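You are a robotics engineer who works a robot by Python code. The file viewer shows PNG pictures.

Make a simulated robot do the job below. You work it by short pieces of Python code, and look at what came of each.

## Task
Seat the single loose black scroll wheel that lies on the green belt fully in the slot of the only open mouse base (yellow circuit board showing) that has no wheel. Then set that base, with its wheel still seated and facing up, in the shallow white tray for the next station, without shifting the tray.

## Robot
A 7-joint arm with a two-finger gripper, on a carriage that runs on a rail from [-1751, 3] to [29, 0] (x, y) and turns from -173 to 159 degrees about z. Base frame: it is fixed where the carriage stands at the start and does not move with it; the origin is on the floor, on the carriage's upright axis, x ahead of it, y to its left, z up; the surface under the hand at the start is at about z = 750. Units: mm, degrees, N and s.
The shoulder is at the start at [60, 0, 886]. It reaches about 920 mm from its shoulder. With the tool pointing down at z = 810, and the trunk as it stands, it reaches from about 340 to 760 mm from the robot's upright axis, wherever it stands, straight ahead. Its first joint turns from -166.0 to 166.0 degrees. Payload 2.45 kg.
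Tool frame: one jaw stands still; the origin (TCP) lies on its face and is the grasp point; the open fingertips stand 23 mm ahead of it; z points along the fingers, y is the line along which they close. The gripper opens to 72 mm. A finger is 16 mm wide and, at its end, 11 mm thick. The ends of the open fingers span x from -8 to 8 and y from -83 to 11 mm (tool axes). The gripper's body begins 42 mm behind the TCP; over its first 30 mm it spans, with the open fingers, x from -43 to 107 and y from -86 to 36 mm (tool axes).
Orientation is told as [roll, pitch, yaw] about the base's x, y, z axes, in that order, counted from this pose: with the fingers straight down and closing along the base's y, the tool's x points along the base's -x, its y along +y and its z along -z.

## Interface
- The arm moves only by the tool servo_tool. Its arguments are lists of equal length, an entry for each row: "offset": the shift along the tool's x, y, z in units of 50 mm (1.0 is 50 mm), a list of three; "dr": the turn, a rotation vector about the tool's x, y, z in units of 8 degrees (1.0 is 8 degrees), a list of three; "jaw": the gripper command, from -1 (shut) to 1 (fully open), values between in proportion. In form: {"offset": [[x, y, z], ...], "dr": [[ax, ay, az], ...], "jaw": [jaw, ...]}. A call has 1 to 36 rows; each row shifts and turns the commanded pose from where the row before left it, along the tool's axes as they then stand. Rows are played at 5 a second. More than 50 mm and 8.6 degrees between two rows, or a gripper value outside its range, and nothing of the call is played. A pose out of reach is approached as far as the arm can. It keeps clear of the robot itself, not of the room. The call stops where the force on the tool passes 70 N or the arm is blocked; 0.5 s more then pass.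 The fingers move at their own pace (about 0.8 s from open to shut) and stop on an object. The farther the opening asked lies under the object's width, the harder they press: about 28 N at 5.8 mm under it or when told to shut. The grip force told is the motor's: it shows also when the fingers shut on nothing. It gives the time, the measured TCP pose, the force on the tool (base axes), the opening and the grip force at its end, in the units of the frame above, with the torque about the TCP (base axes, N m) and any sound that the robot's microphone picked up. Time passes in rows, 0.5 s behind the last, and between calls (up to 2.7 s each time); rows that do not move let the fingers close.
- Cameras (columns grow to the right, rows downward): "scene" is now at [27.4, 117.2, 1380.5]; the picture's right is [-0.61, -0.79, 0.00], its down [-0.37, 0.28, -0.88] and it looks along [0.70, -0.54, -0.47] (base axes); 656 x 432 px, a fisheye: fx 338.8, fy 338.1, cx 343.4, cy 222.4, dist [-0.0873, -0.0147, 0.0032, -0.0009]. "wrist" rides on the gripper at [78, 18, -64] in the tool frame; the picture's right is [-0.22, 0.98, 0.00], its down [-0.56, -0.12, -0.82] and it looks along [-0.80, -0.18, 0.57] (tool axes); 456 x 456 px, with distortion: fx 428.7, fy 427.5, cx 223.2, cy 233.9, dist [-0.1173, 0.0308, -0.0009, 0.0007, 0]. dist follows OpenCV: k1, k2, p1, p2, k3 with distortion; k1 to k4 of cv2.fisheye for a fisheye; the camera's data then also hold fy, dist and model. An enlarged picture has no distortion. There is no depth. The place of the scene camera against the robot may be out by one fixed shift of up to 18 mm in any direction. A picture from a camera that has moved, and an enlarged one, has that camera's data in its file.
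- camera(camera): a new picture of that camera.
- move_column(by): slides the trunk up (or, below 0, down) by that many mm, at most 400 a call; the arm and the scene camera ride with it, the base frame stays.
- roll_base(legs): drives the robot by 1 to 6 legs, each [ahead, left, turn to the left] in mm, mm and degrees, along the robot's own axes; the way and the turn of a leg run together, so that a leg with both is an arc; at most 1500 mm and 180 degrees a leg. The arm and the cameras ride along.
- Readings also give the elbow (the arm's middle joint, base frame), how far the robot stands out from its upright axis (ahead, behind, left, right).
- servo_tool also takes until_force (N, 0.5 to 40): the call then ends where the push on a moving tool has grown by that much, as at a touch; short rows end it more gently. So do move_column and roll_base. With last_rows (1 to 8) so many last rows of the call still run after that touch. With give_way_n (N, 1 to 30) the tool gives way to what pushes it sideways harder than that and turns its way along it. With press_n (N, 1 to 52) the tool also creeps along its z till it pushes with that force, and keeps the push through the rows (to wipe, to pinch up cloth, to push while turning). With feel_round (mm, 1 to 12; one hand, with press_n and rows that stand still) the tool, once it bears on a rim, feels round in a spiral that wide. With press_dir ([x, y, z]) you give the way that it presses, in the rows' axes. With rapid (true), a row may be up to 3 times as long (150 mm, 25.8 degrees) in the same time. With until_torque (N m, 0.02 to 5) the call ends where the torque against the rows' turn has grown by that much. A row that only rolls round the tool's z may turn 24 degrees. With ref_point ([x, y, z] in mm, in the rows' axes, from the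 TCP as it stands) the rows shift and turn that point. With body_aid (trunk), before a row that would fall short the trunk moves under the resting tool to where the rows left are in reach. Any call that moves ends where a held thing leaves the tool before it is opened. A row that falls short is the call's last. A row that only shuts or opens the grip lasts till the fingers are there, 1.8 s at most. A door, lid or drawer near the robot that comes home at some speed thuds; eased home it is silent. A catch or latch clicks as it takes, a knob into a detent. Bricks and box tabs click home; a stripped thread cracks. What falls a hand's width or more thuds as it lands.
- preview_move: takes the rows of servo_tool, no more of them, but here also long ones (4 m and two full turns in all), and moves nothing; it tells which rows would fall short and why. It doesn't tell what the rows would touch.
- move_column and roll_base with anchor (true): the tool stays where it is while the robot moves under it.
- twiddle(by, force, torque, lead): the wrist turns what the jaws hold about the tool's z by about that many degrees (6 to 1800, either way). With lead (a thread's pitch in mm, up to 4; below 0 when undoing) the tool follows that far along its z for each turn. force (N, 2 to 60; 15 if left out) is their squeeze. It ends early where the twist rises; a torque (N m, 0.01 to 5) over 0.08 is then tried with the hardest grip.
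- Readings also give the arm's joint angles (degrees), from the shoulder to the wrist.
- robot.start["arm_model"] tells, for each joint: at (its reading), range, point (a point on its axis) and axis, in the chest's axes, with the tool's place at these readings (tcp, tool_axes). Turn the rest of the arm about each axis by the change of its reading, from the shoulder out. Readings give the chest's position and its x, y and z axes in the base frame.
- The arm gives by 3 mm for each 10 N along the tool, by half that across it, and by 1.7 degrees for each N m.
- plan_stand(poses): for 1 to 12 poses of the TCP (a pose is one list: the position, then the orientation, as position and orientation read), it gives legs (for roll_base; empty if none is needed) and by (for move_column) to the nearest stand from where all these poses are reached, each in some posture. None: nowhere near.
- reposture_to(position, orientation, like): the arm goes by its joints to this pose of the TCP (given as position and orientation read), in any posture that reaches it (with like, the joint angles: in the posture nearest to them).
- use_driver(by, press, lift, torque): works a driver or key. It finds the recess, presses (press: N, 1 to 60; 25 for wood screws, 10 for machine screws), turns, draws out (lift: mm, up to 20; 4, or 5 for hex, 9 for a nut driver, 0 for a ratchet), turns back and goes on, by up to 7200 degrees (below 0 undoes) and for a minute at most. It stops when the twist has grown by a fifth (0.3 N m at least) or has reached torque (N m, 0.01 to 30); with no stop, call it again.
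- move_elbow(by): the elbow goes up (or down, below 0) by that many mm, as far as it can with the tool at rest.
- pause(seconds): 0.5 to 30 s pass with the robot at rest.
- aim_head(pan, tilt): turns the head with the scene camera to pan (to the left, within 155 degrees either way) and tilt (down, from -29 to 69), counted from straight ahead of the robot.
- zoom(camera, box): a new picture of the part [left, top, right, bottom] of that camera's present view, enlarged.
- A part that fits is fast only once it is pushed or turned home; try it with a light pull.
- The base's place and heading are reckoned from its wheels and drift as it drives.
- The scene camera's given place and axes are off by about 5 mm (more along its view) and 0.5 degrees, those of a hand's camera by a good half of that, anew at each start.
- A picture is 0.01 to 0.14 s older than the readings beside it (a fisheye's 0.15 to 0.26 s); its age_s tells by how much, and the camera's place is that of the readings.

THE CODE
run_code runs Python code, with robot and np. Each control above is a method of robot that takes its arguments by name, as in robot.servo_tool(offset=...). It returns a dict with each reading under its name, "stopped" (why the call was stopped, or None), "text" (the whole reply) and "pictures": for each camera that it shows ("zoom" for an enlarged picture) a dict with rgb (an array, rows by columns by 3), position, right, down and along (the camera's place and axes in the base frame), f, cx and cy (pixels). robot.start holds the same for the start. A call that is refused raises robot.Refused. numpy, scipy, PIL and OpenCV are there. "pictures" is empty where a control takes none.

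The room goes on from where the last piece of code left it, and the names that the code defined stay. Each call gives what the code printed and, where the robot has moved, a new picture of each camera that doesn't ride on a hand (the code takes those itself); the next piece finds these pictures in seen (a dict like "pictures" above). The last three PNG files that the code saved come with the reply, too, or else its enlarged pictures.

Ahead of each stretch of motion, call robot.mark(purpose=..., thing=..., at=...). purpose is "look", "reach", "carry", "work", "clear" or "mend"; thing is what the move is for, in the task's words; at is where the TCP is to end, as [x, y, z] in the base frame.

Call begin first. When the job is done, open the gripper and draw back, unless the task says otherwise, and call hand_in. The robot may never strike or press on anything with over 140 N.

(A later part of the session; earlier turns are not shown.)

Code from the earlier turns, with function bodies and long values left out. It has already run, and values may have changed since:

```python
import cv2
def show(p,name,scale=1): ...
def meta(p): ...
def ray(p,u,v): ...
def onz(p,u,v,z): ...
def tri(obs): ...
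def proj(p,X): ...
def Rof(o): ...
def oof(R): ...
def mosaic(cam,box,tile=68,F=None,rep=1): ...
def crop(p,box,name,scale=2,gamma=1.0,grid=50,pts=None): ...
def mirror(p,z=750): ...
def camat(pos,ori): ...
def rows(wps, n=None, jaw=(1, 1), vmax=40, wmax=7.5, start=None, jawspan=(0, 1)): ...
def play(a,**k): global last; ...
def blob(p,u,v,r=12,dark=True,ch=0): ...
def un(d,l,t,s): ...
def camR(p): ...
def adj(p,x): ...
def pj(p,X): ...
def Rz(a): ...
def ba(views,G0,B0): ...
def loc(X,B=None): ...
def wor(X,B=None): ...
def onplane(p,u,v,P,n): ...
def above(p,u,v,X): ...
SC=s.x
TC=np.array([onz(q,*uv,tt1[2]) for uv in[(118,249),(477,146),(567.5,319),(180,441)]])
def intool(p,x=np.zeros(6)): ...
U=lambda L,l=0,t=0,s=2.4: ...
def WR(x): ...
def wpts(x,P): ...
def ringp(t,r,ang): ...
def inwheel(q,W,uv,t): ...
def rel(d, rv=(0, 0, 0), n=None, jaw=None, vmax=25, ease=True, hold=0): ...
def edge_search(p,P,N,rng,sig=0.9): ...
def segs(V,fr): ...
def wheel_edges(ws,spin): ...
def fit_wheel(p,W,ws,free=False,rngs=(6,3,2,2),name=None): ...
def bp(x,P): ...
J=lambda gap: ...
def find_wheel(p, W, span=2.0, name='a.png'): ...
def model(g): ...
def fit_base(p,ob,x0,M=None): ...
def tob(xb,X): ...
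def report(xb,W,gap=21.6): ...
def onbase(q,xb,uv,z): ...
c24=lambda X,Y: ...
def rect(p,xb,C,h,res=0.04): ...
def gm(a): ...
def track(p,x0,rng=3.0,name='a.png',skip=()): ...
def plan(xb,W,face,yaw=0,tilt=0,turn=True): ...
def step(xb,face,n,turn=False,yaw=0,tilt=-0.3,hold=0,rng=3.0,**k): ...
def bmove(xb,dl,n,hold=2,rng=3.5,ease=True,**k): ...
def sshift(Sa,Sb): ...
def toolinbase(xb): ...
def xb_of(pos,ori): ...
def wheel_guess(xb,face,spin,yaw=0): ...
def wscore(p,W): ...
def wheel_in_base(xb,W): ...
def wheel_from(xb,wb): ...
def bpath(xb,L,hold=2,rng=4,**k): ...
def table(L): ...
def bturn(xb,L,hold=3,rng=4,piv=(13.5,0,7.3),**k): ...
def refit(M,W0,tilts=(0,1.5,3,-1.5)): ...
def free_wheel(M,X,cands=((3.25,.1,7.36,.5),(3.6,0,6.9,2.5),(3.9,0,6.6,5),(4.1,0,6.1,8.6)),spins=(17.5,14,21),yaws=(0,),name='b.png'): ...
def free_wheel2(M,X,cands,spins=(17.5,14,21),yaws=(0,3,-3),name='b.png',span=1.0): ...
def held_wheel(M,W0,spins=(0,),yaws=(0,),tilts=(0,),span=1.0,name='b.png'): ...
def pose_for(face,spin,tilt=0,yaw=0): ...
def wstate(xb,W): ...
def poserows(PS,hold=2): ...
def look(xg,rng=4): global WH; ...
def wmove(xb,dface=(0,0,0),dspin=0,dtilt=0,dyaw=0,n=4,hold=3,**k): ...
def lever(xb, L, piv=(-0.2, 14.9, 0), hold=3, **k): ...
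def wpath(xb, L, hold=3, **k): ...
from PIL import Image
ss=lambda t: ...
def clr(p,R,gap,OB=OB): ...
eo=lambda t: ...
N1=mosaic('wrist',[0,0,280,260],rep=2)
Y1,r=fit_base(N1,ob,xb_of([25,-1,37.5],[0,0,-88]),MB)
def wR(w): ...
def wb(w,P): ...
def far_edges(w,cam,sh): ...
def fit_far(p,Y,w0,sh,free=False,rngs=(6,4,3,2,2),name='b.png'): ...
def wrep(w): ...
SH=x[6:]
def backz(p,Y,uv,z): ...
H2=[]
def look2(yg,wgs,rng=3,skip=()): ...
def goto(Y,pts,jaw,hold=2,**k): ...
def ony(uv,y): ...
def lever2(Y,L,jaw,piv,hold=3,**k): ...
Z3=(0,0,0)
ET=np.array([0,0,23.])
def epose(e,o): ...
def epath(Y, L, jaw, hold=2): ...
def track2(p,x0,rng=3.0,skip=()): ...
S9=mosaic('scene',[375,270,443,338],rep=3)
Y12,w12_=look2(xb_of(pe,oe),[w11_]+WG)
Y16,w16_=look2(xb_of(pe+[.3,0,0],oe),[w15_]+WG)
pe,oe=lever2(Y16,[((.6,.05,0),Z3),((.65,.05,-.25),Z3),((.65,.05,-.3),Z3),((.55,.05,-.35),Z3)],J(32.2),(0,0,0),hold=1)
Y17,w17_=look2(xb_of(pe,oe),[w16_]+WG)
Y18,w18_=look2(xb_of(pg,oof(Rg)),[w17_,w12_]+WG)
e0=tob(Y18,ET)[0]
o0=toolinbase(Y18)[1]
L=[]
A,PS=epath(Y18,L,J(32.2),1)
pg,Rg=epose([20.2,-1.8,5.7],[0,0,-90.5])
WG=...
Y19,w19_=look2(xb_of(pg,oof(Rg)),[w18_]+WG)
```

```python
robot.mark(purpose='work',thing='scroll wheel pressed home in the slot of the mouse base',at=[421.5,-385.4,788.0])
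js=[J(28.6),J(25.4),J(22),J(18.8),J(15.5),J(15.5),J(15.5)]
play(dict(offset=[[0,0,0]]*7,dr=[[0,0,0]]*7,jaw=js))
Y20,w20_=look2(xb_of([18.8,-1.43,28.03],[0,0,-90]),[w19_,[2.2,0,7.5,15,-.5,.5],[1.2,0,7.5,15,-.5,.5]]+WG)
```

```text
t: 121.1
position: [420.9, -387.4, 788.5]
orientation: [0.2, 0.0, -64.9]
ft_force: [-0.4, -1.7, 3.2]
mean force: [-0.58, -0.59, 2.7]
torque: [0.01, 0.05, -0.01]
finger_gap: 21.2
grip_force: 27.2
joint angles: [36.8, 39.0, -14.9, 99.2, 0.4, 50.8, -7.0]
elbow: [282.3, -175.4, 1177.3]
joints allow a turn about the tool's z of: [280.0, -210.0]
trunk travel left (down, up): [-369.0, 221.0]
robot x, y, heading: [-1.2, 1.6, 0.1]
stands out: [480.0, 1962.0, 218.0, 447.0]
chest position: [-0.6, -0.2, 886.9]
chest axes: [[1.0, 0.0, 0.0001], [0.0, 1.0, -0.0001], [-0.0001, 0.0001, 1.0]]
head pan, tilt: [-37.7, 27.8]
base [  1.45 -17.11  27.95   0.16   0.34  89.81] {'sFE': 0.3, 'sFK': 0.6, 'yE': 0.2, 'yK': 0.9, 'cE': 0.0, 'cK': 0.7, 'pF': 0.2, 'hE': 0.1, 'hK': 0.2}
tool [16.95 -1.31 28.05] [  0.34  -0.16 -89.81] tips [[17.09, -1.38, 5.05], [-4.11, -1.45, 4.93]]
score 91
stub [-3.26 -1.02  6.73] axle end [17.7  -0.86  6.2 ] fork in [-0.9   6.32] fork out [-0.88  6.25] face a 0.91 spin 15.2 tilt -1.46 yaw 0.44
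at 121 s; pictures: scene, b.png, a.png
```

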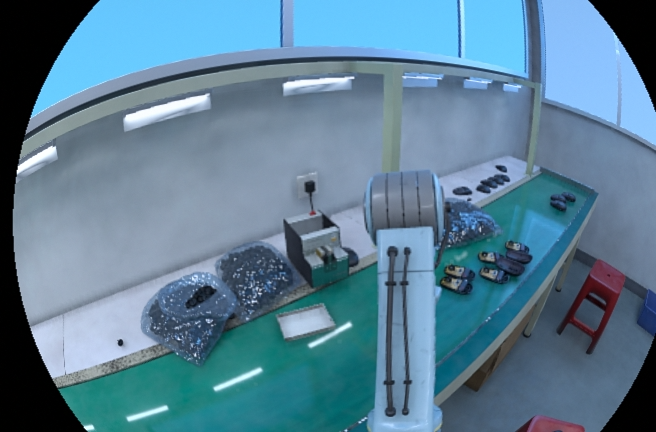

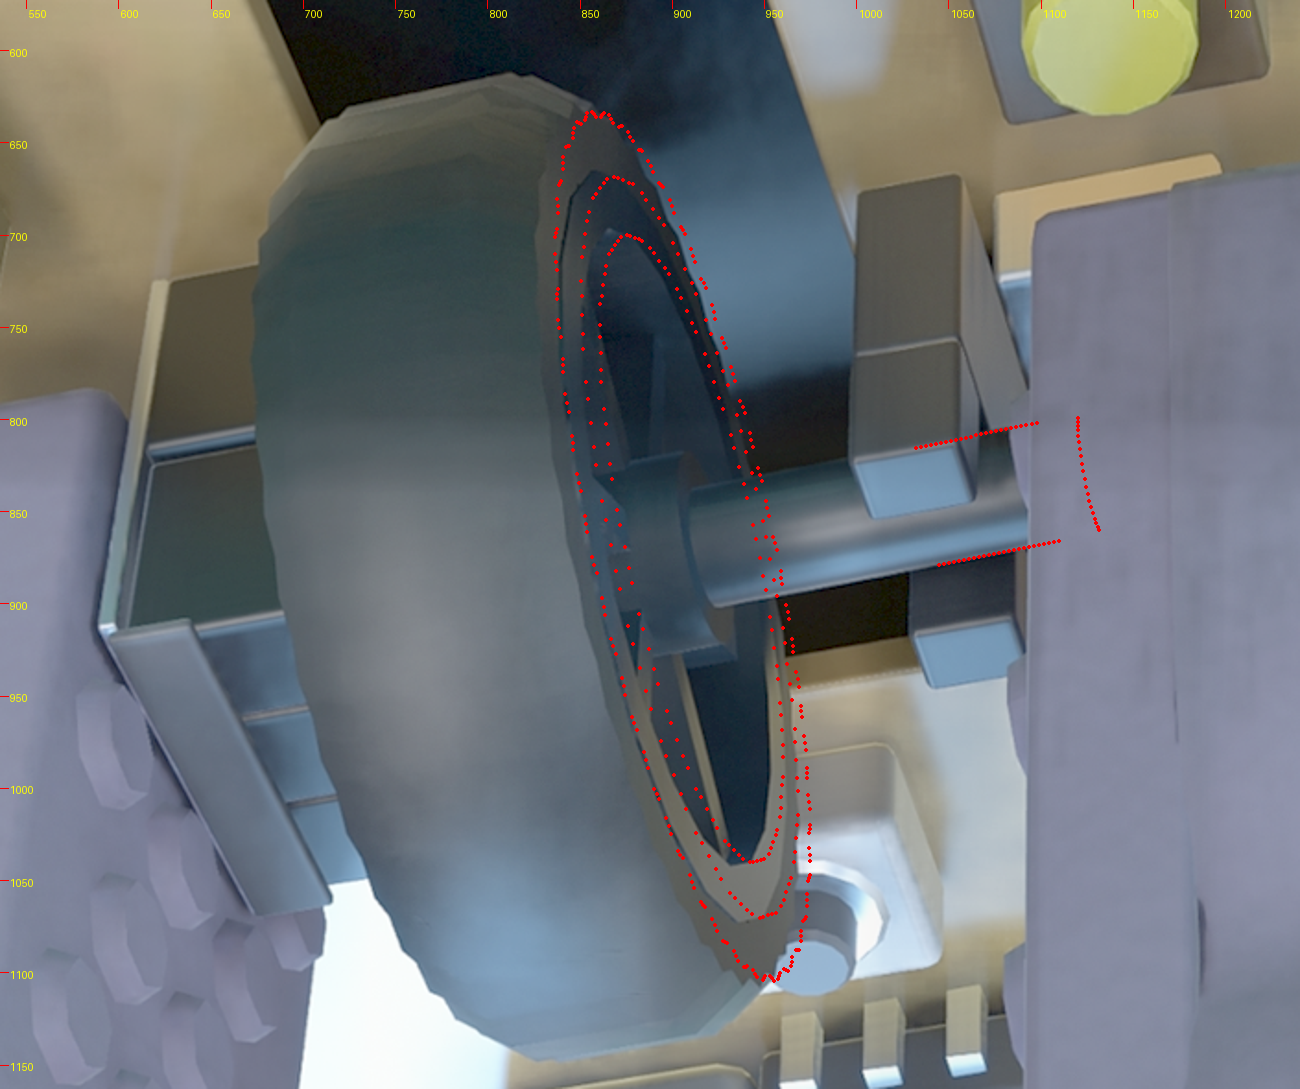

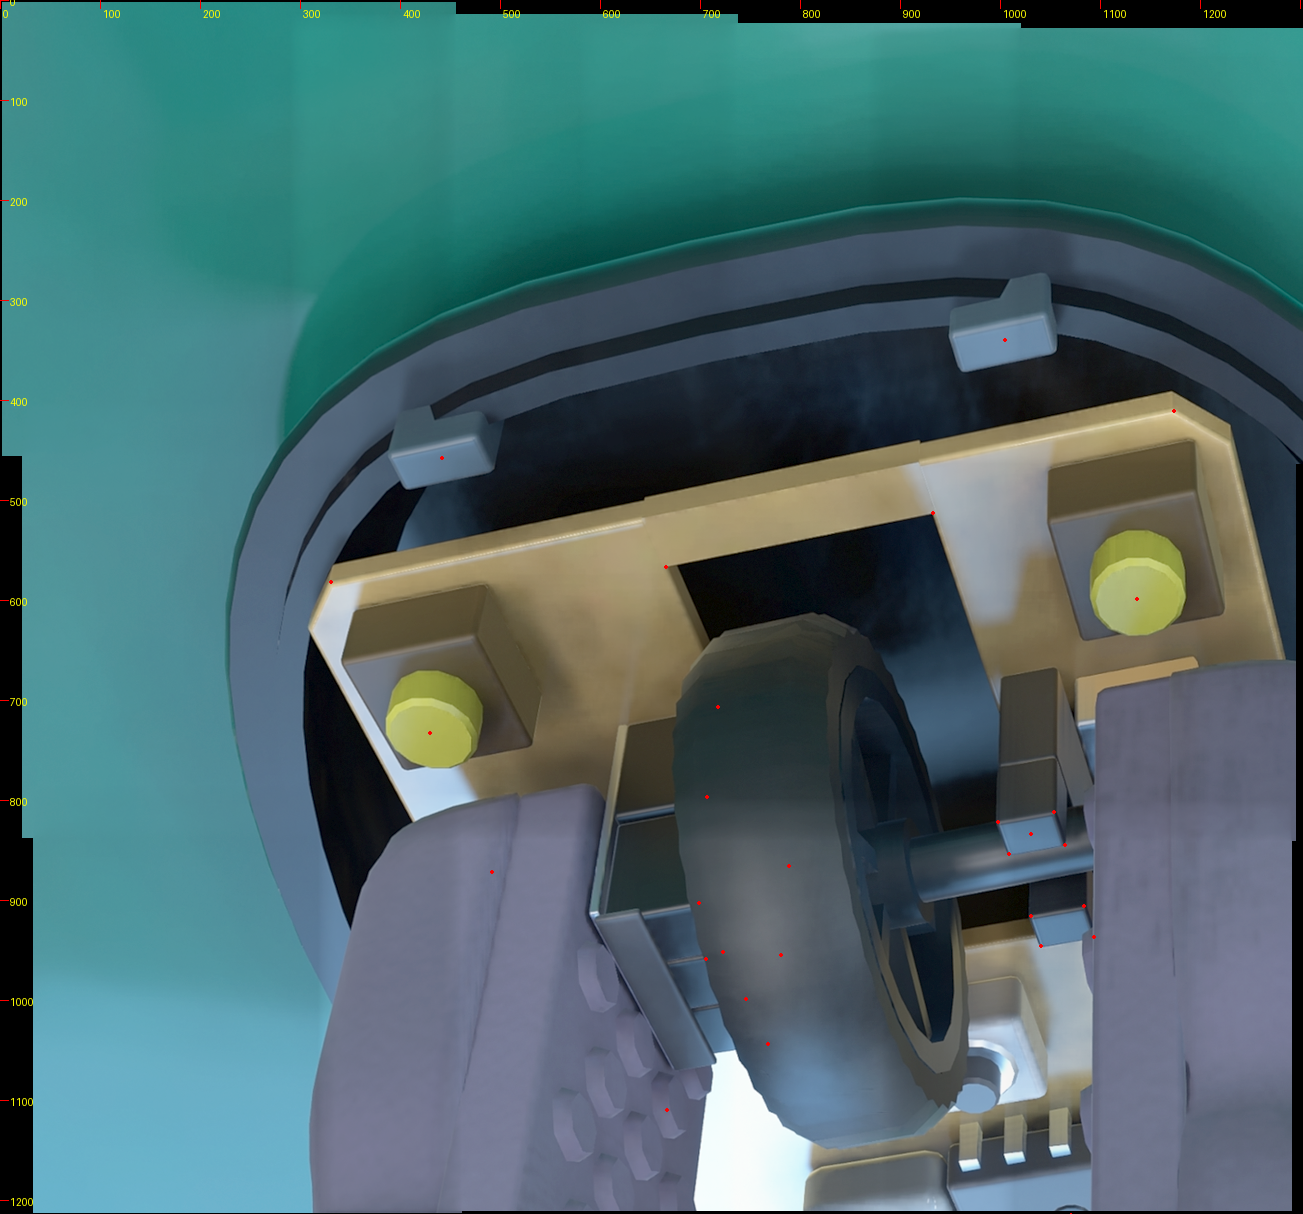

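```python
N20=H2[-1][0]
res=sorted([fit_far(N20,Y20,[a,0,7.5,sp,-.6,.4],SH,name=None) for a in(.5,.7,.9,1.05) for sp in(13,15,17)],key=lambda r:-r[1])
w20_,sc=fit_far(N20,Y20,res[0][0],SH,rngs=(3,2));print(sc);wrep(w20_)
print(TC)
# outline of the base from the front picture and the scene picture
for uv in((1110,210),(700,277),(420,600),(1500,400),(1700,880),(1270,1635),(1000,1568)):
    print(uv,[backz(N1,Y1,uv,z).round(1).tolist() for z in(-2,-6,-10)])
for uv in((1110,285),(880,320),(1420,440)): print(uv,backz(N1,Y1,uv,-2).round(1))
Sn=mosaic('scene',[270,292,338,360],rep=3);crop(Sn,[0,0,Sn['rgb'].shape[1],Sn['rgb'].shape[0]],'a.png',1.8,.9,pts=pj(adj(Sn,SC),np.array(TC)) if np.shape(TC)[1]==3 else None)
```

```text
314
stub [-3.3  -0.04  7.65] axle end [17.67  0.17  7.33] fork in [0.12 7.4 ] fork out [0.15 7.37] face a 0.87 spin 14.8 tilt -0.87 yaw 0.56
[[ 620.16 -117.6   763.2 ]
 [ 587.21 -243.16  763.2 ]
 [ 500.87 -219.78  763.2 ]
 [ 534.06  -94.56  763.2 ]]
(1110, 210) [[16.9, 24.3, -2.0], [16.0, 22.3, -6.0], [15.0, 20.3, -10.0]]
(700, 277) [[-0.9, 24.8, -2.0], [-2.5, 22.8, -6.0], [-4.1, 20.8, -10.0]]
(420, 600) [[-20.5, 12.4, -2.0], [-22.9, 10.0, -6.0], [-25.3, 7.5, -10.0]]
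(1500, 400) [[31.2, 13.0, -2.0], [30.8, 10.6, -6.0], [30.4, 8.1, -10.0]]
(1700, 880) [[36.9, -15.8, -2.0], [36.7, -19.4, -6.0], [36.5, -23.0, -10.0]]
(1270, 1635) [[-3.4, -84.6, -2.0], [-5.1, -90.8, -6.0], [-6.8, -97.1, -10.0]]
(1000, 1568) [[-20.7, -71.9, -2.0], [-23.1, -77.7, -6.0], [-25.5, -83.4, -10.0]]
(1110, 285) [16.  21.3 -2. ]
(880, 320) [ 5.9 21.6 -2. ]
(1420, 440) [27.4 11.8 -2. ]
at 121 s; pictures: b.png, a.png
```

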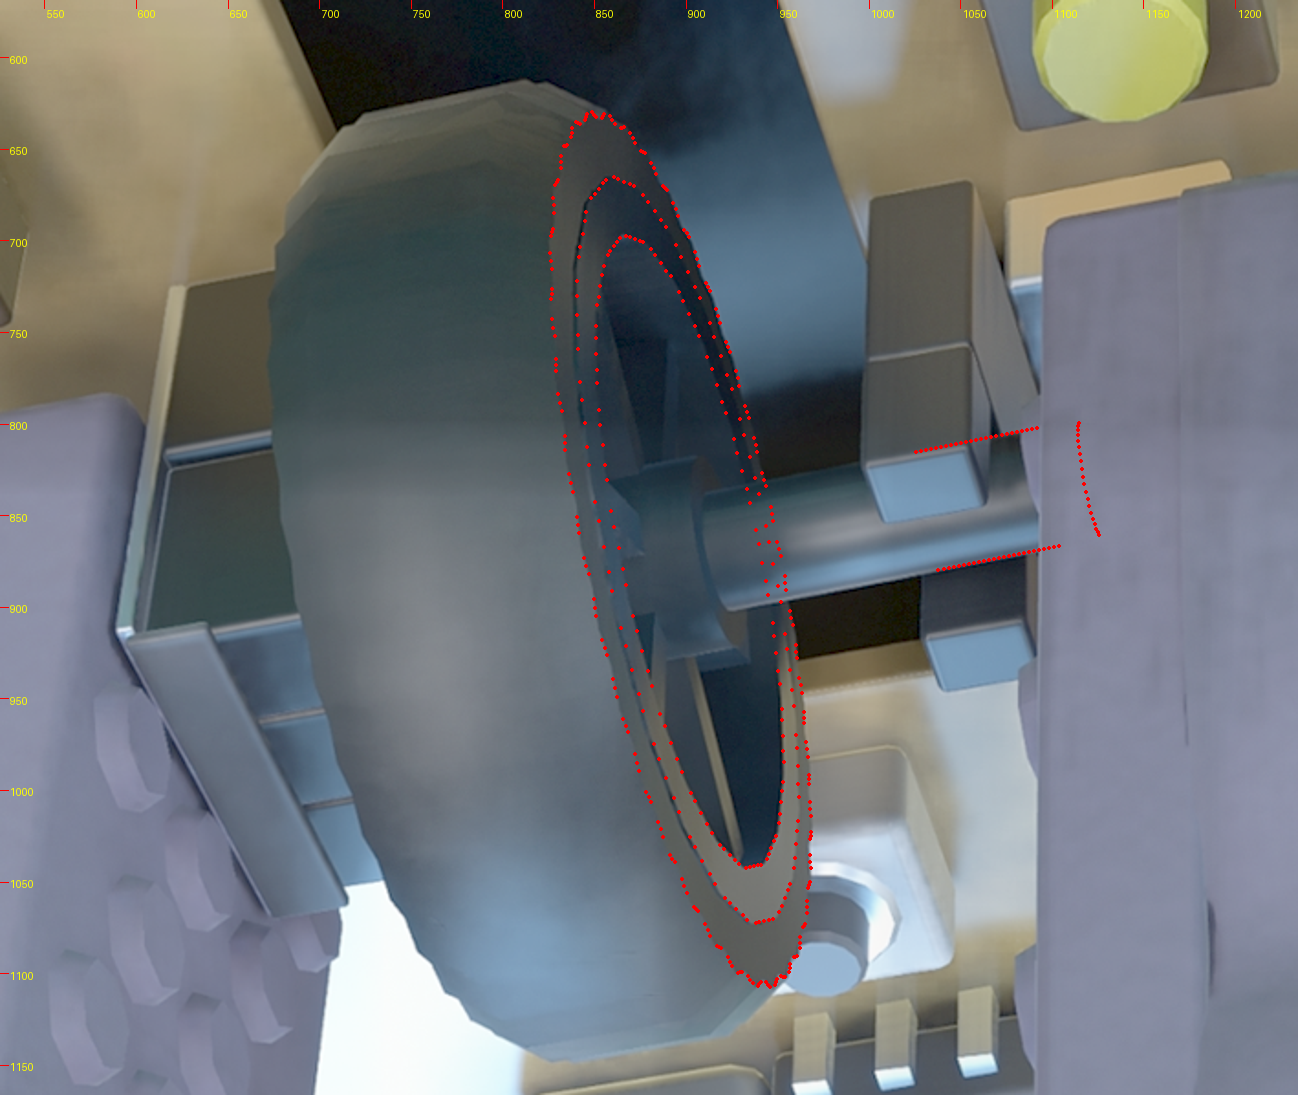

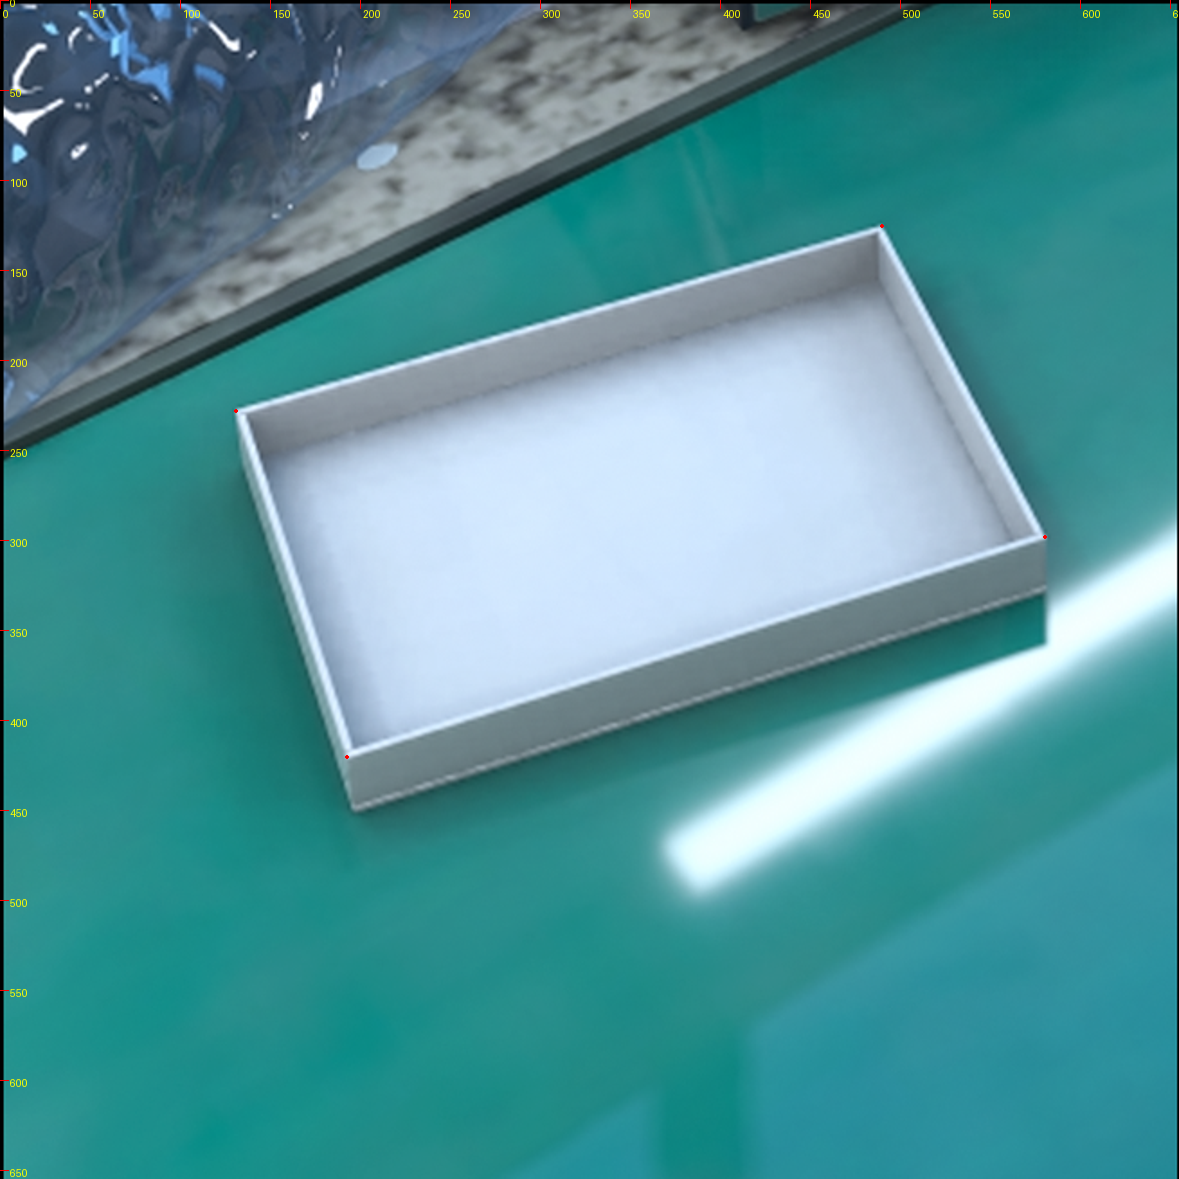

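```python
qs=adj(S9,SC)
yE=onz(qs,324,421.5,760.4+5.1);yK=onz(qs,240,383.5,760.4+5.1);ua=(yK-yE);print(np.linalg.norm(ua));ua/=np.linalg.norm(ua);ub=np.cross([0,0,1],ua);org=(yE+yK)/2-5*ua-10.45*ub;org[2]=760.4;print(org,np.degrees(np.arctan2(ua[1],ua[0])))
aa,bb=np.meshgrid(np.arange(-40,50,.125),np.arange(35,-100,-.125))
uv=pj(qs,org+np.outer(aa.ravel(),ua)+np.outer(bb.ravel(),ub)+[0,0,-2]).astype(np.float32)
im=cv2.remap(S9['rgb'],uv[:,0].reshape(aa.shape),uv[:,1].reshape(aa.shape),cv2.INTER_CUBIC);im=(255*(im/255.)**.6).astype(np.uint8)
for a in range(-30,50,10): x=int((a+40)*8);cv2.line(im,(x,0),(x,1080),(255,80,80),1);cv2.putText(im,str(a),(x+2,14),0,.45,(255,255,0))
for b in range(30,-100,-10): y=int((35-b)*8);cv2.line(im,(0,y),(720,y),(255,80,80),1);cv2.putText(im,str(b),(2,y-2),0,.45,(255,255,0))
Image.fromarray(im).save('a.png')
Sw=mosaic('scene',[200,190,400,350],tile=110,F=1500.);show(Sw,'b.png')
```

```text
31.044804490910085
[ 413.53 -388.21  760.4 ] 17.48599947494179
at 121 s; pictures: a.png, b.png
```

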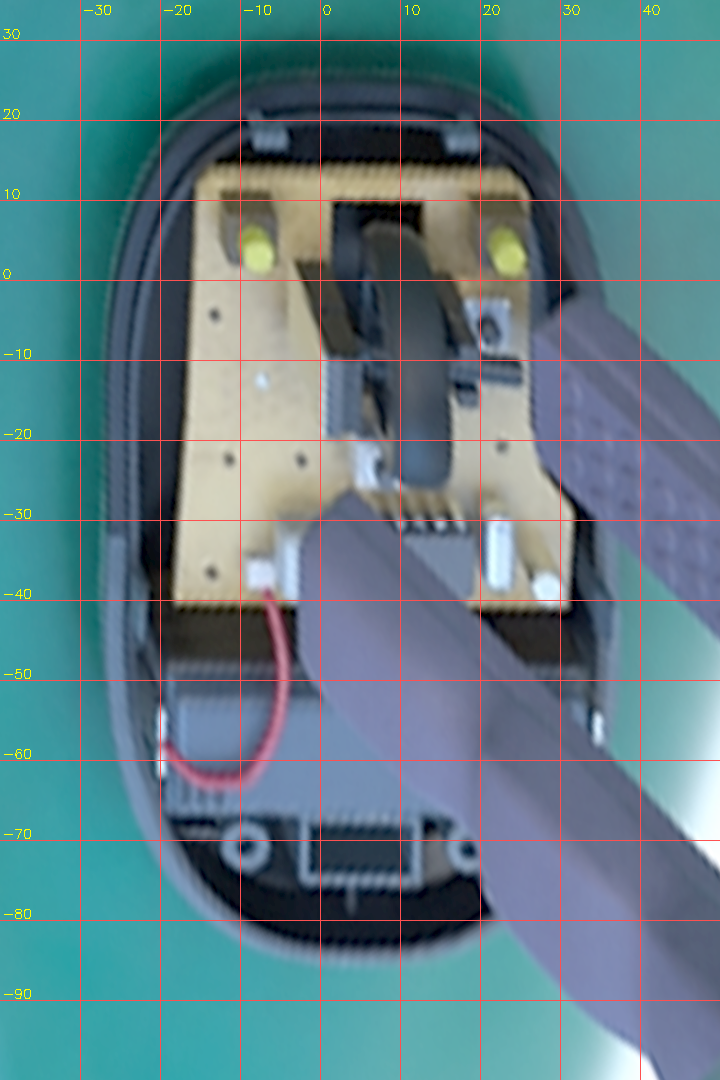

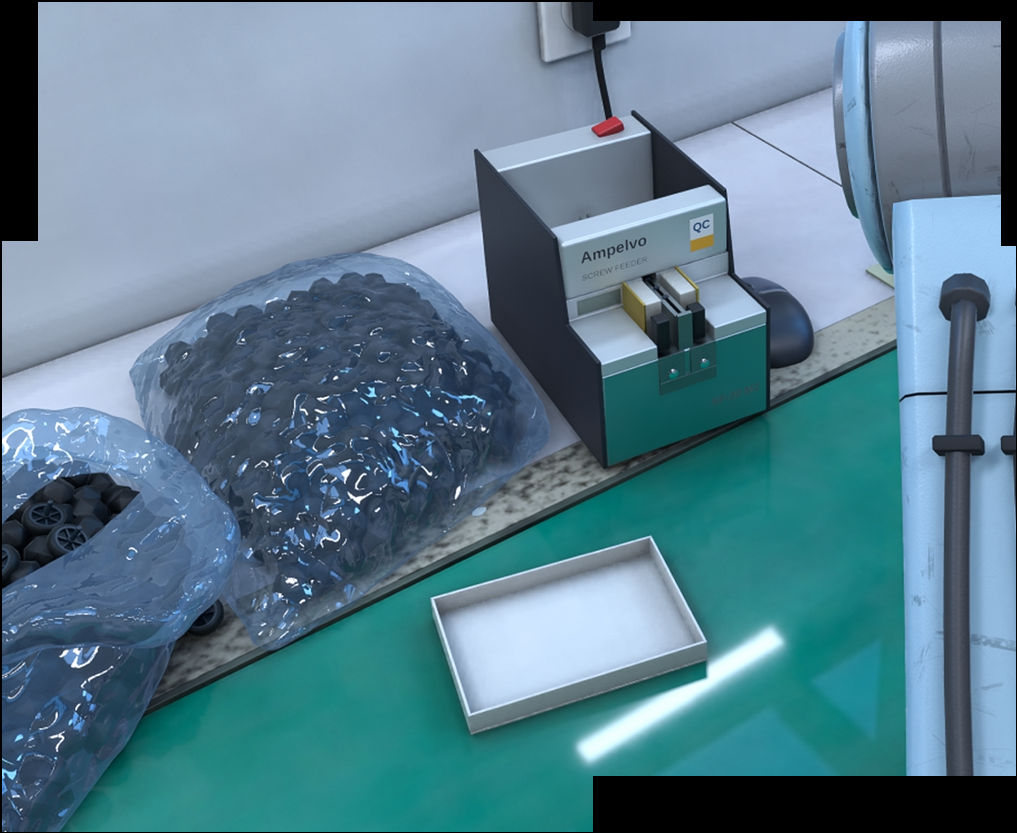

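```python
qw=adj(Sw,SC)
for uv in((238,545),(200,610),(280,645),(400,570),(520,470)): print(uv,[onz(qw,*uv,z).round(0).tolist() for z in(750,790,830)])
Tt=np.array([579.7,-143.4,790.]);Ot=np.array([0.3,-0.1,-104.6])
st=([421.2,-386.4,787.6],[0.2,0.05,-64.9])
A=rows([([423,-383.5,811],[0.2,0,-65.5]),([455,-335,830],[0.2,0,-74]),([560,-174,828],[0.3,0,-101]),(Tt+[0,0,21],Ot)],n=20,jaw=(J(15.5),J(15.5)),start=st)
print(np.linalg.norm(A['offset'],axis=1).round(2)*50,robot.preview_move(**A)['text'])
robot.mark(purpose='carry',thing='mouse base with its seated wheel to the white tray',at=Tt.tolist())
play(A)
Y21,w21_=look2(Y20,[w20_],rng=2)
S21=mosaic('scene',[270,285,338,353],rep=2);crop(S21,[0,0,S21['rgb'].shape[1],S21['rgb'].shape[0]],'b.png',1.8,.8)
N21=mosaic('wrist',[0,0,456,330],tile=160,F=1200.);show(N21,'a.png')
```

```text
(238, 545) [[743.0, -53.0, 750.0], [696.0, -41.0, 790.0], [650.0, -30.0, 830.0]]
(200, 610) [[705.0, -16.0, 750.0], [661.0, -7.0, 790.0], [616.0, 2.0, 830.0]]
(280, 645) [[652.0, -41.0, 750.0], [611.0, -31.0, 790.0], [571.0, -20.0, 830.0]]
(400, 570) [[665.0, -119.0, 750.0], [623.0, -104.0, 790.0], [582.0, -88.0, 830.0]]
(520, 470) [[700.0, -220.0, 750.0], [656.0, -197.0, 790.0], [612.0, -175.0, 830.0]]
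[ 2.5  7.5 10.5  9.  16.  22.5 22.5 22.  23.5 24.  24.  23.5 22.5 20.5 18.5 15.5 13.5 11.   7.   2.5] every row is in reach
t: 122.0
position: [422.1, -383.3, 808.7]
orientation: [0.2, -0.1, -65.5]
ft_force: [-0.6, 1.0, -0.1]
torque: [-0.01, 0.01, 0.01]
finger_gap: 21.2
grip_force: 16.8
joint angles: [35.9, 37.1, -15.6, 98.6, -0.9, 53.8, -6.5]
elbow: [276.2, -170.8, 1184.8]
joints allow a turn about the tool's z of: [280.0, -210.0]
trunk travel left (down, up): [-370.0, 220.0]
robot x, y, heading: [-1.2, 1.6, 0.1]
stands out: [483.0, 1962.0, 218.0, 443.0]
chest position: [-0.5, -0.1, 886.9]
chest axes: [[1.0, 0.0, 0.0], [0.0, 1.0, -0.0001], [0.0, 0.0001, 1.0]]
head pan, tilt: [-37.7, 27.8]
stopped in row 4: the held thing left the tool; the commanded pose is now the measured one
base [  1.46 -17.28  27.98   0.2    0.74  89.8 ] {'sFE': 0.3, 'sFK': 0.7, 'yE': 0.2, 'yK': 1.0, 'cE': 0.1, 'cK': 0.8, 'pF': 0.2, 'hE': 0.1, 'hK': 0.3}
tool [16.92 -1.3  28.2 ] [  0.74  -0.2  -89.8 ] tips [[17.22, -1.38, 5.21], [-3.98, -1.45, 4.93]]
score 299
stub [-3.28  0.02  7.69] axle end [17.69  0.23  7.54] fork in [0.18 7.57] fork out [0.2  7.56] face a 0.89 spin 14.8 tilt -0.41 yaw 0.58
at 122 s; pictures: scene, b.png, a.png
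```

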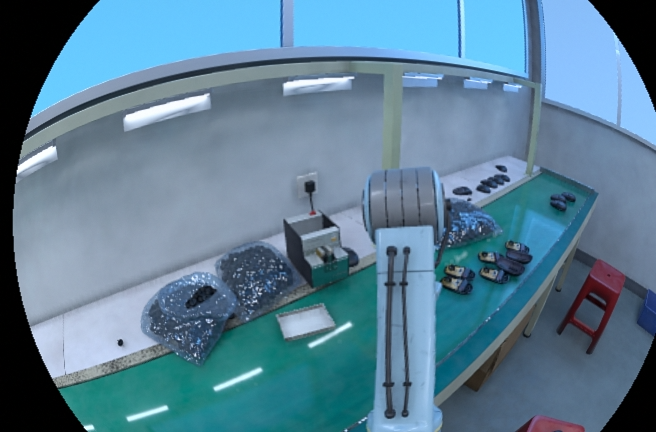

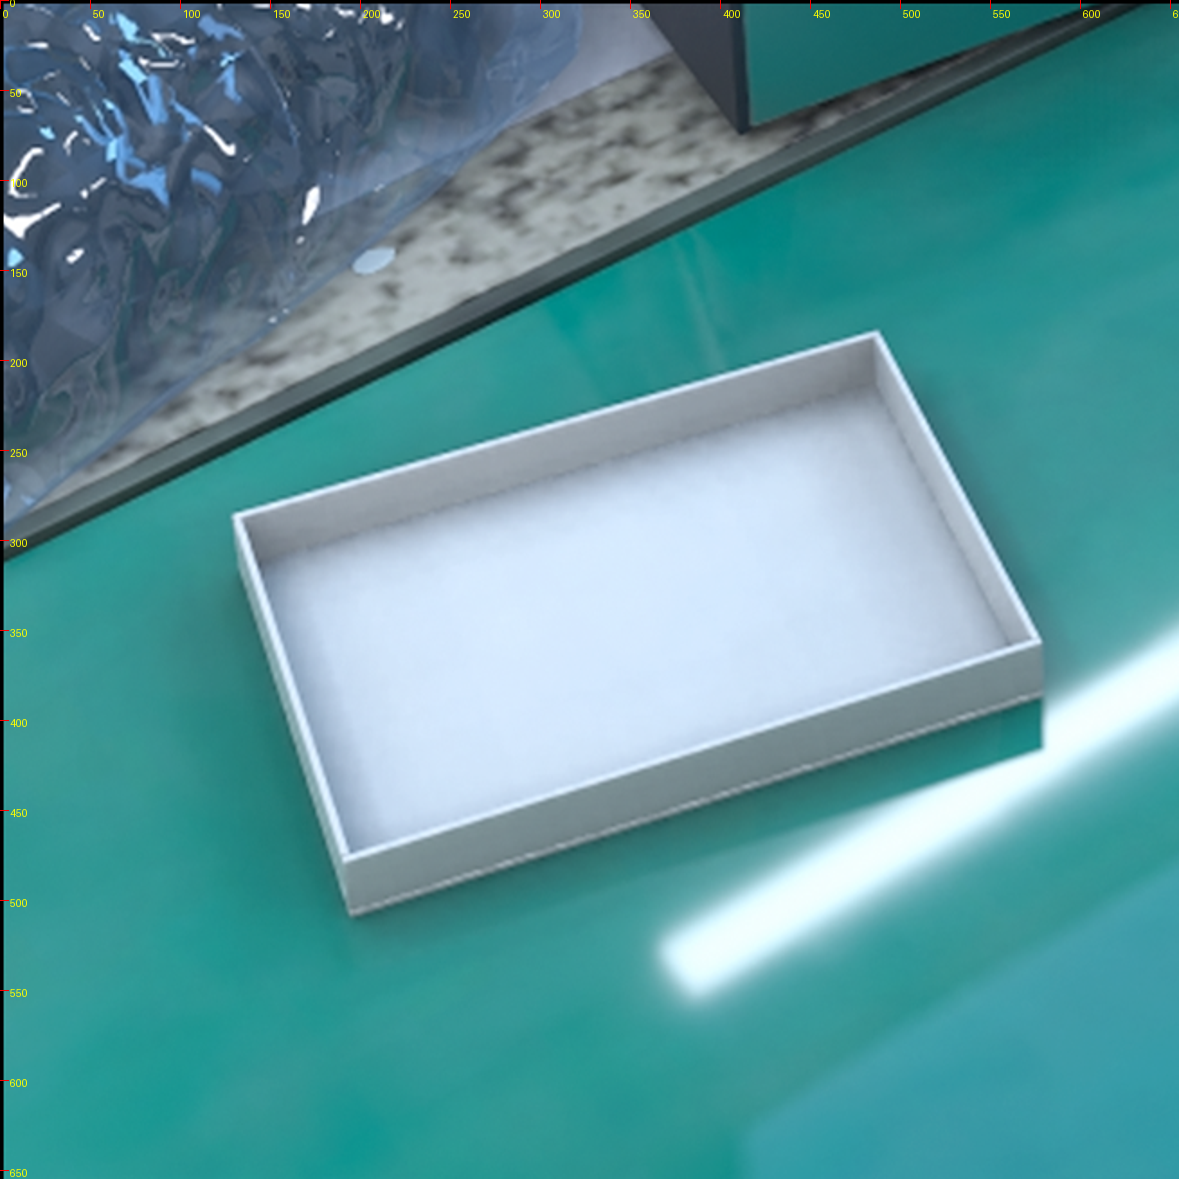

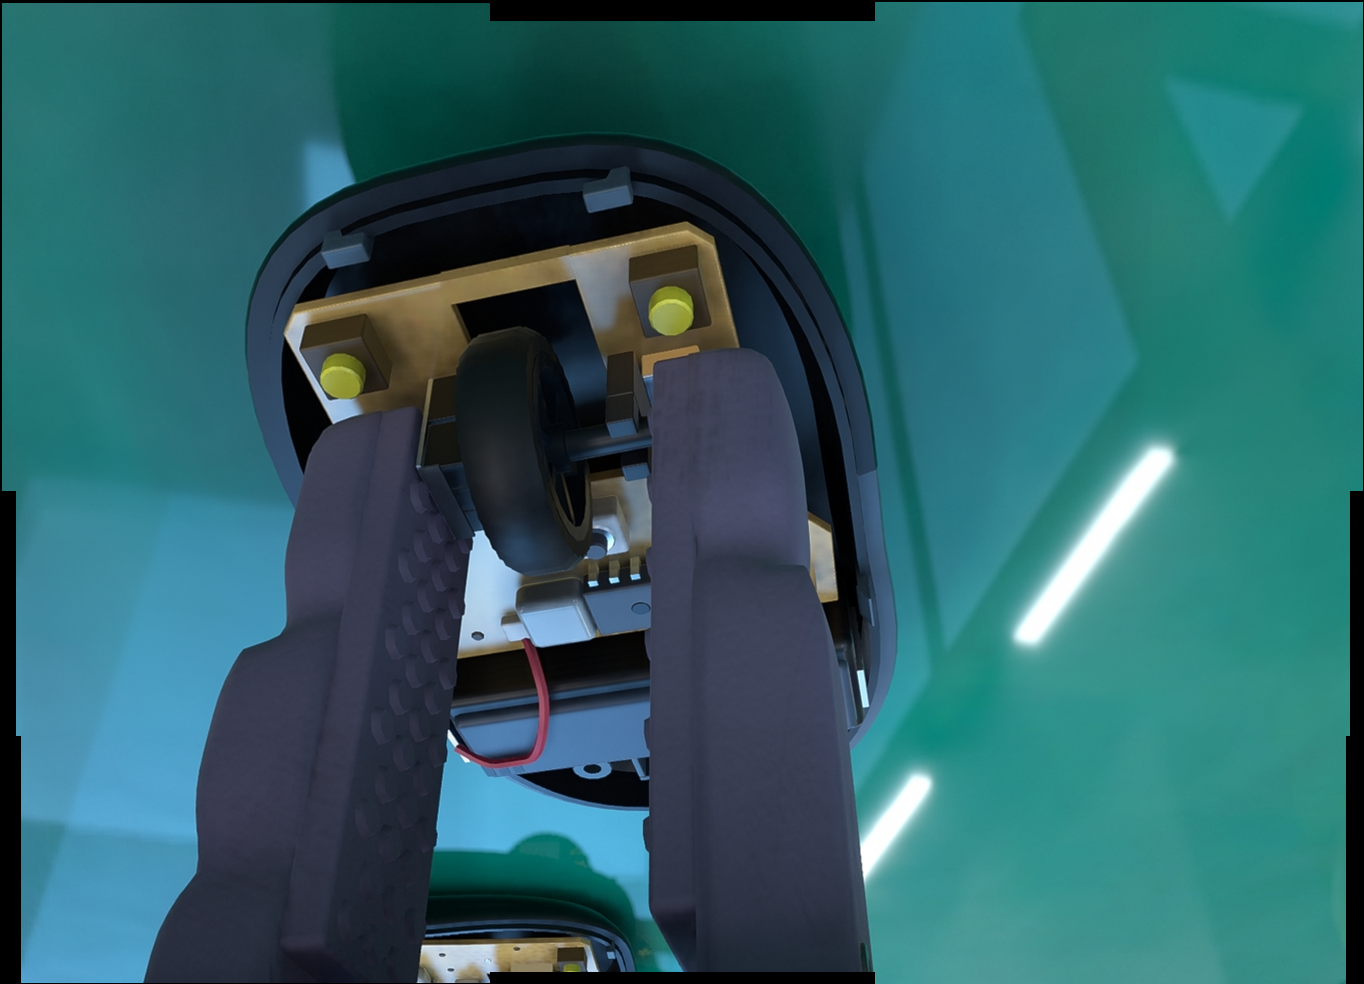

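```python
w=robot.camera(camera='wrist');print(w['text'][:300]);show(w['pictures']['wrist'],'c.png',2)
play(dict(offset=[[0,0,0]]*2,dr=[[0,0,0]]*2,jaw=[J(15)]*2))
Y22,w22_=look2(Y21,[w21_],rng=2)
```

```text
taken
t: 127.4
position: [422.2, -383.4, 808.3]
orientation: [0.2, 0.0, -65.5]
ft_force: [1.0, -0.1, 0.3]
mean force: [0.0, 0.11, -0.47]
torque: [0.0, 0.01, 0.01]
finger_gap: 21.2
grip_force: 17.1
joint angles: [36.0, 37.1, -15.6, 98.6, -0.9, 53.8, -6.5]
elbow: [276.2, -170.8, 1184.8]
joints allow a turn about the tool's z of: [280.0, -210.0]
trunk travel left (down, up): [-370.0, 220.0]
robot x, y, heading: [-1.2, 1.6, 0.1]
stands out: [483.0, 1962.0, 218.0, 443.0]
chest position: [-0.5, -0.2, 886.9]
chest axes: [[1.0, 0.0, 0.0], [0.0, 1.0, 0.0], [0.0, 0.0, 1.0]]
head pan, tilt: [-37.7, 27.8]
base [  1.44 -17.3   27.98   0.17   0.79  89.99] {'sFE': 0.3, 'sFK': 0.5, 'yE': 0.2, 'yK': 0.8, 'cE': 0.2, 'cK': 0.7, 'pF': 0.2, 'hE': 0.1, 'hK': 0.2}
tool [16.91 -1.36 28.22] [  0.79  -0.17 -89.99] tips [[17.23, -1.43, 5.22], [-3.97, -1.43, 4.93]]
score 304
stub [-3.27  0.04  7.71] axle end [17.7   0.16  7.58] fork in [0.13 7.61] fork out [0.15 7.59] face a 0.90 spin 14.8 tilt -0.36 yaw 0.35
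at 135 s; pictures: scene, c.png, b.png, a.png
```

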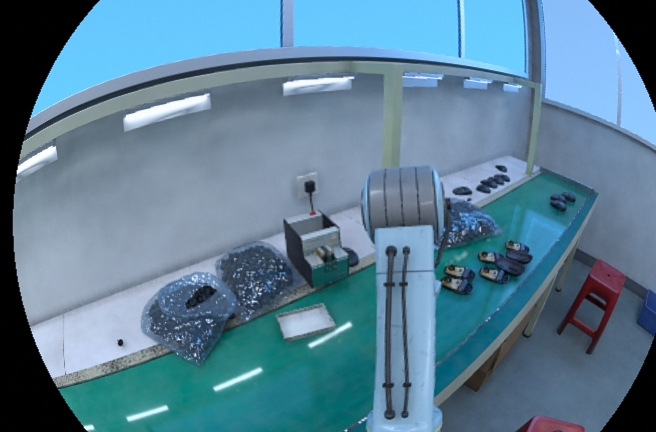

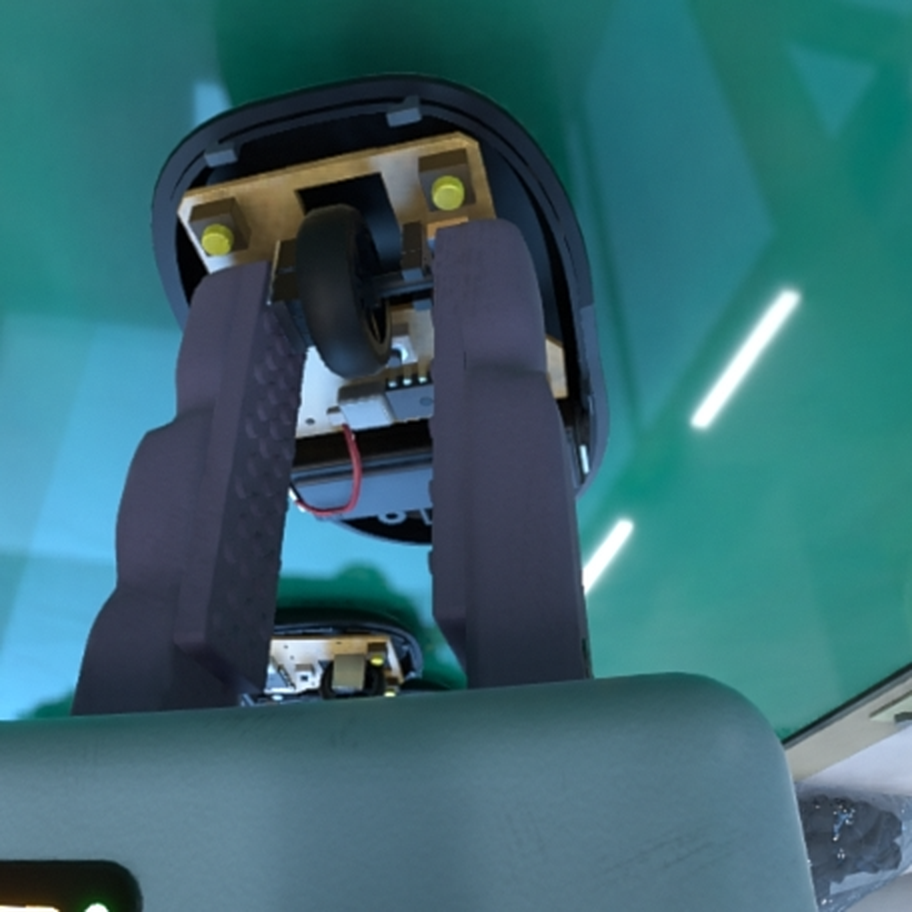

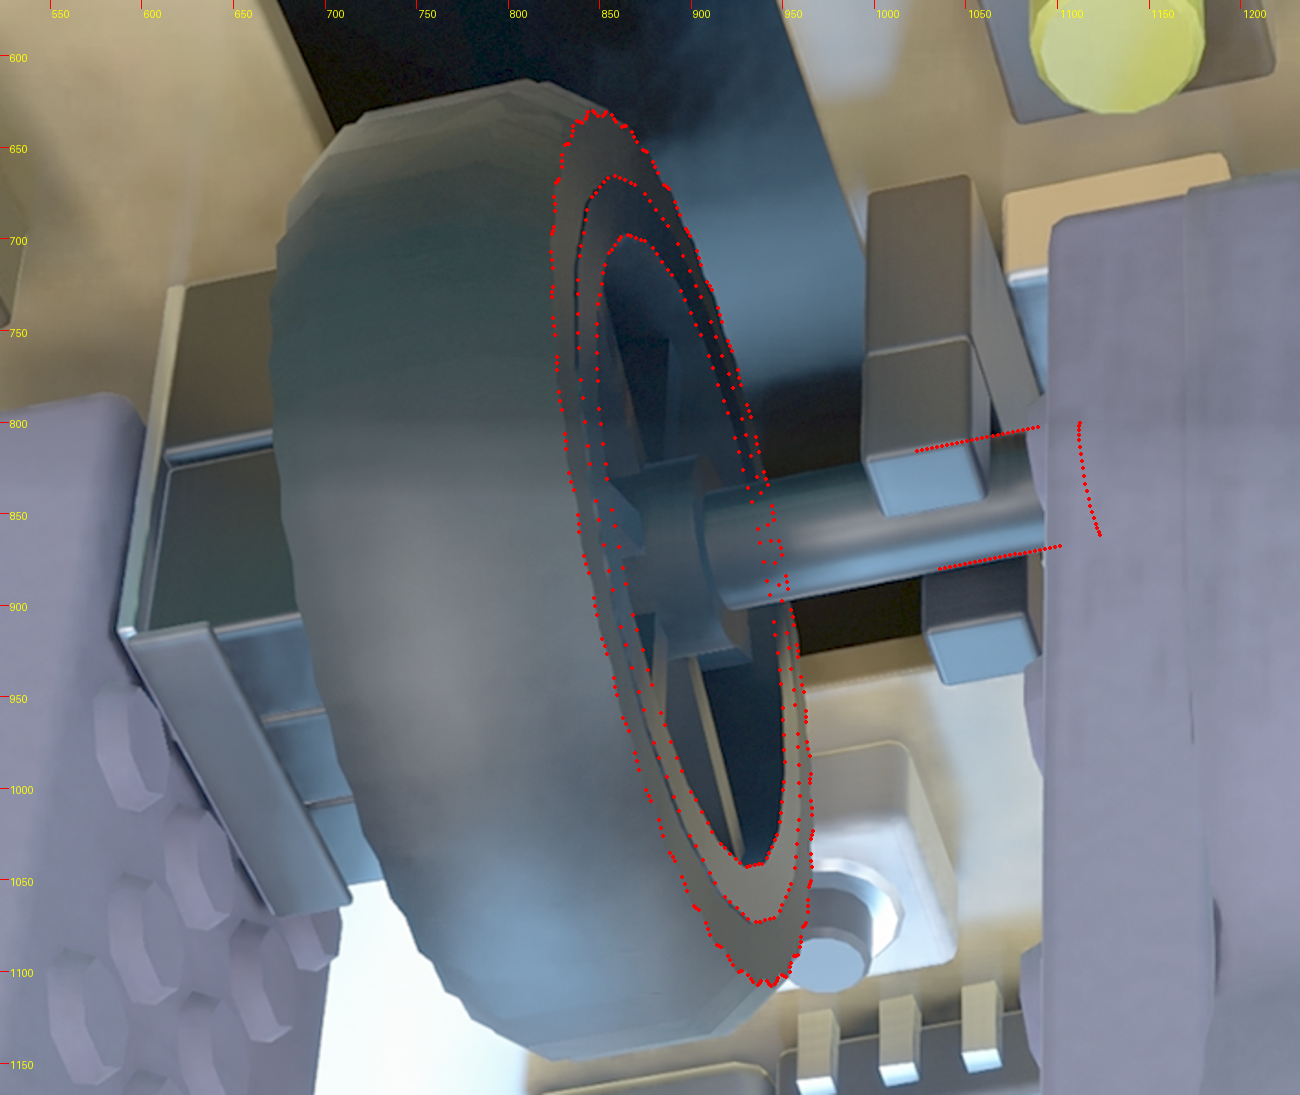

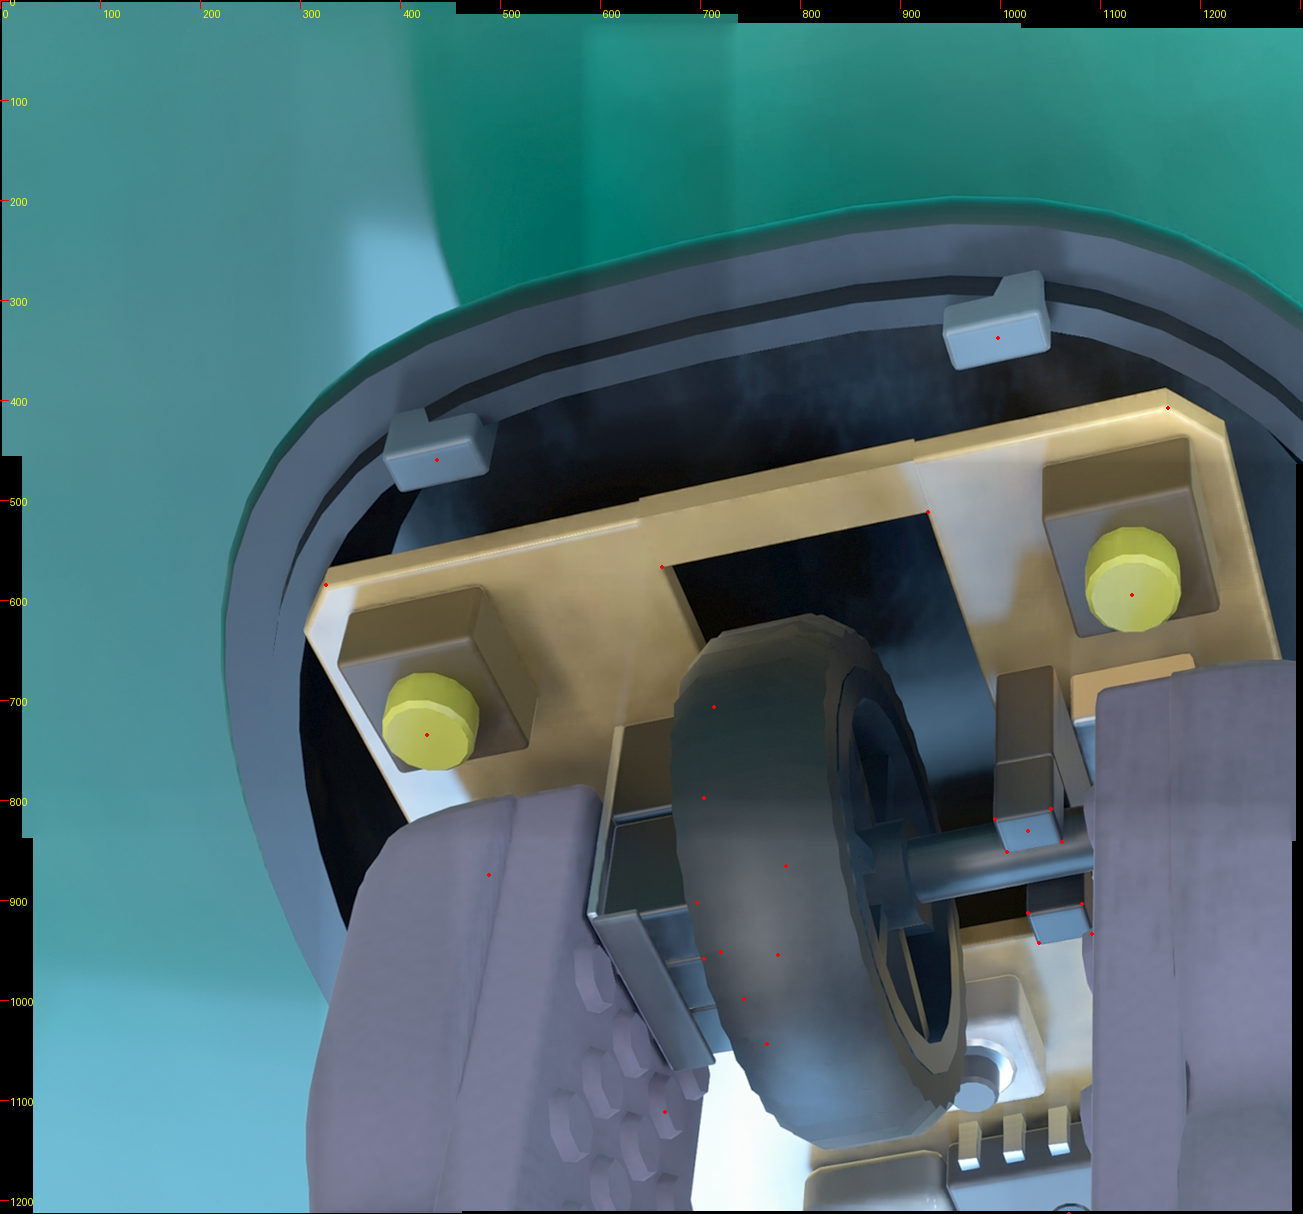

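```python
A=rows([([452,-338,823],[0.0,0,-73]),([556,-180,824],[-0.1,0,-100]),(Tt+[0,0,20],[-0.2,-0.1,-104.8])],n=18,jaw=(J(15),J(15)),start=([422.2,-383.4,808.5],[0.2,0,-65.5]))
robot.mark(purpose='carry',thing='mouse base with its seated wheel to the white tray',at=Tt.tolist())
play(A)
S23t=mosaic('scene',[270,285,338,353]);crop(S23t,[0,0,S23t['rgb'].shape[1],S23t['rgb'].shape[0]],'b.png',1.8,.8)
w23t=robot.camera(camera='wrist')['pictures']['wrist'];show(w23t,'a.png',2)
```

```text
t: 139.3
position: [580.1, -142.9, 810.9]
orientation: [-0.4, 0.0, -104.8]
ft_force: [0.8, 0.8, 0.7]
torque: [0.03, 0.01, 0.02]
finger_gap: 21.2
grip_force: 17.3
joint angles: [-2.5, 40.3, -27.1, 95.4, 7.0, 58.6, 55.1]
elbow: [348.7, -5.2, 1169.8]
joints allow a turn about the tool's z of: [210.0, -280.0]
trunk travel left (down, up): [-370.0, 220.0]
robot x, y, heading: [-1.2, 1.6, 0.1]
stands out: [647.0, 1962.0, 219.0, 219.0]
chest position: [-0.4, -0.2, 886.9]
chest axes: [[1.0, 0.0, -0.0001], [0.0, 1.0, 0.0], [0.0001, 0.0, 1.0]]
head pan, tilt: [-37.7, 27.8]
at 141 s; pictures: scene, b.png, a.png
```

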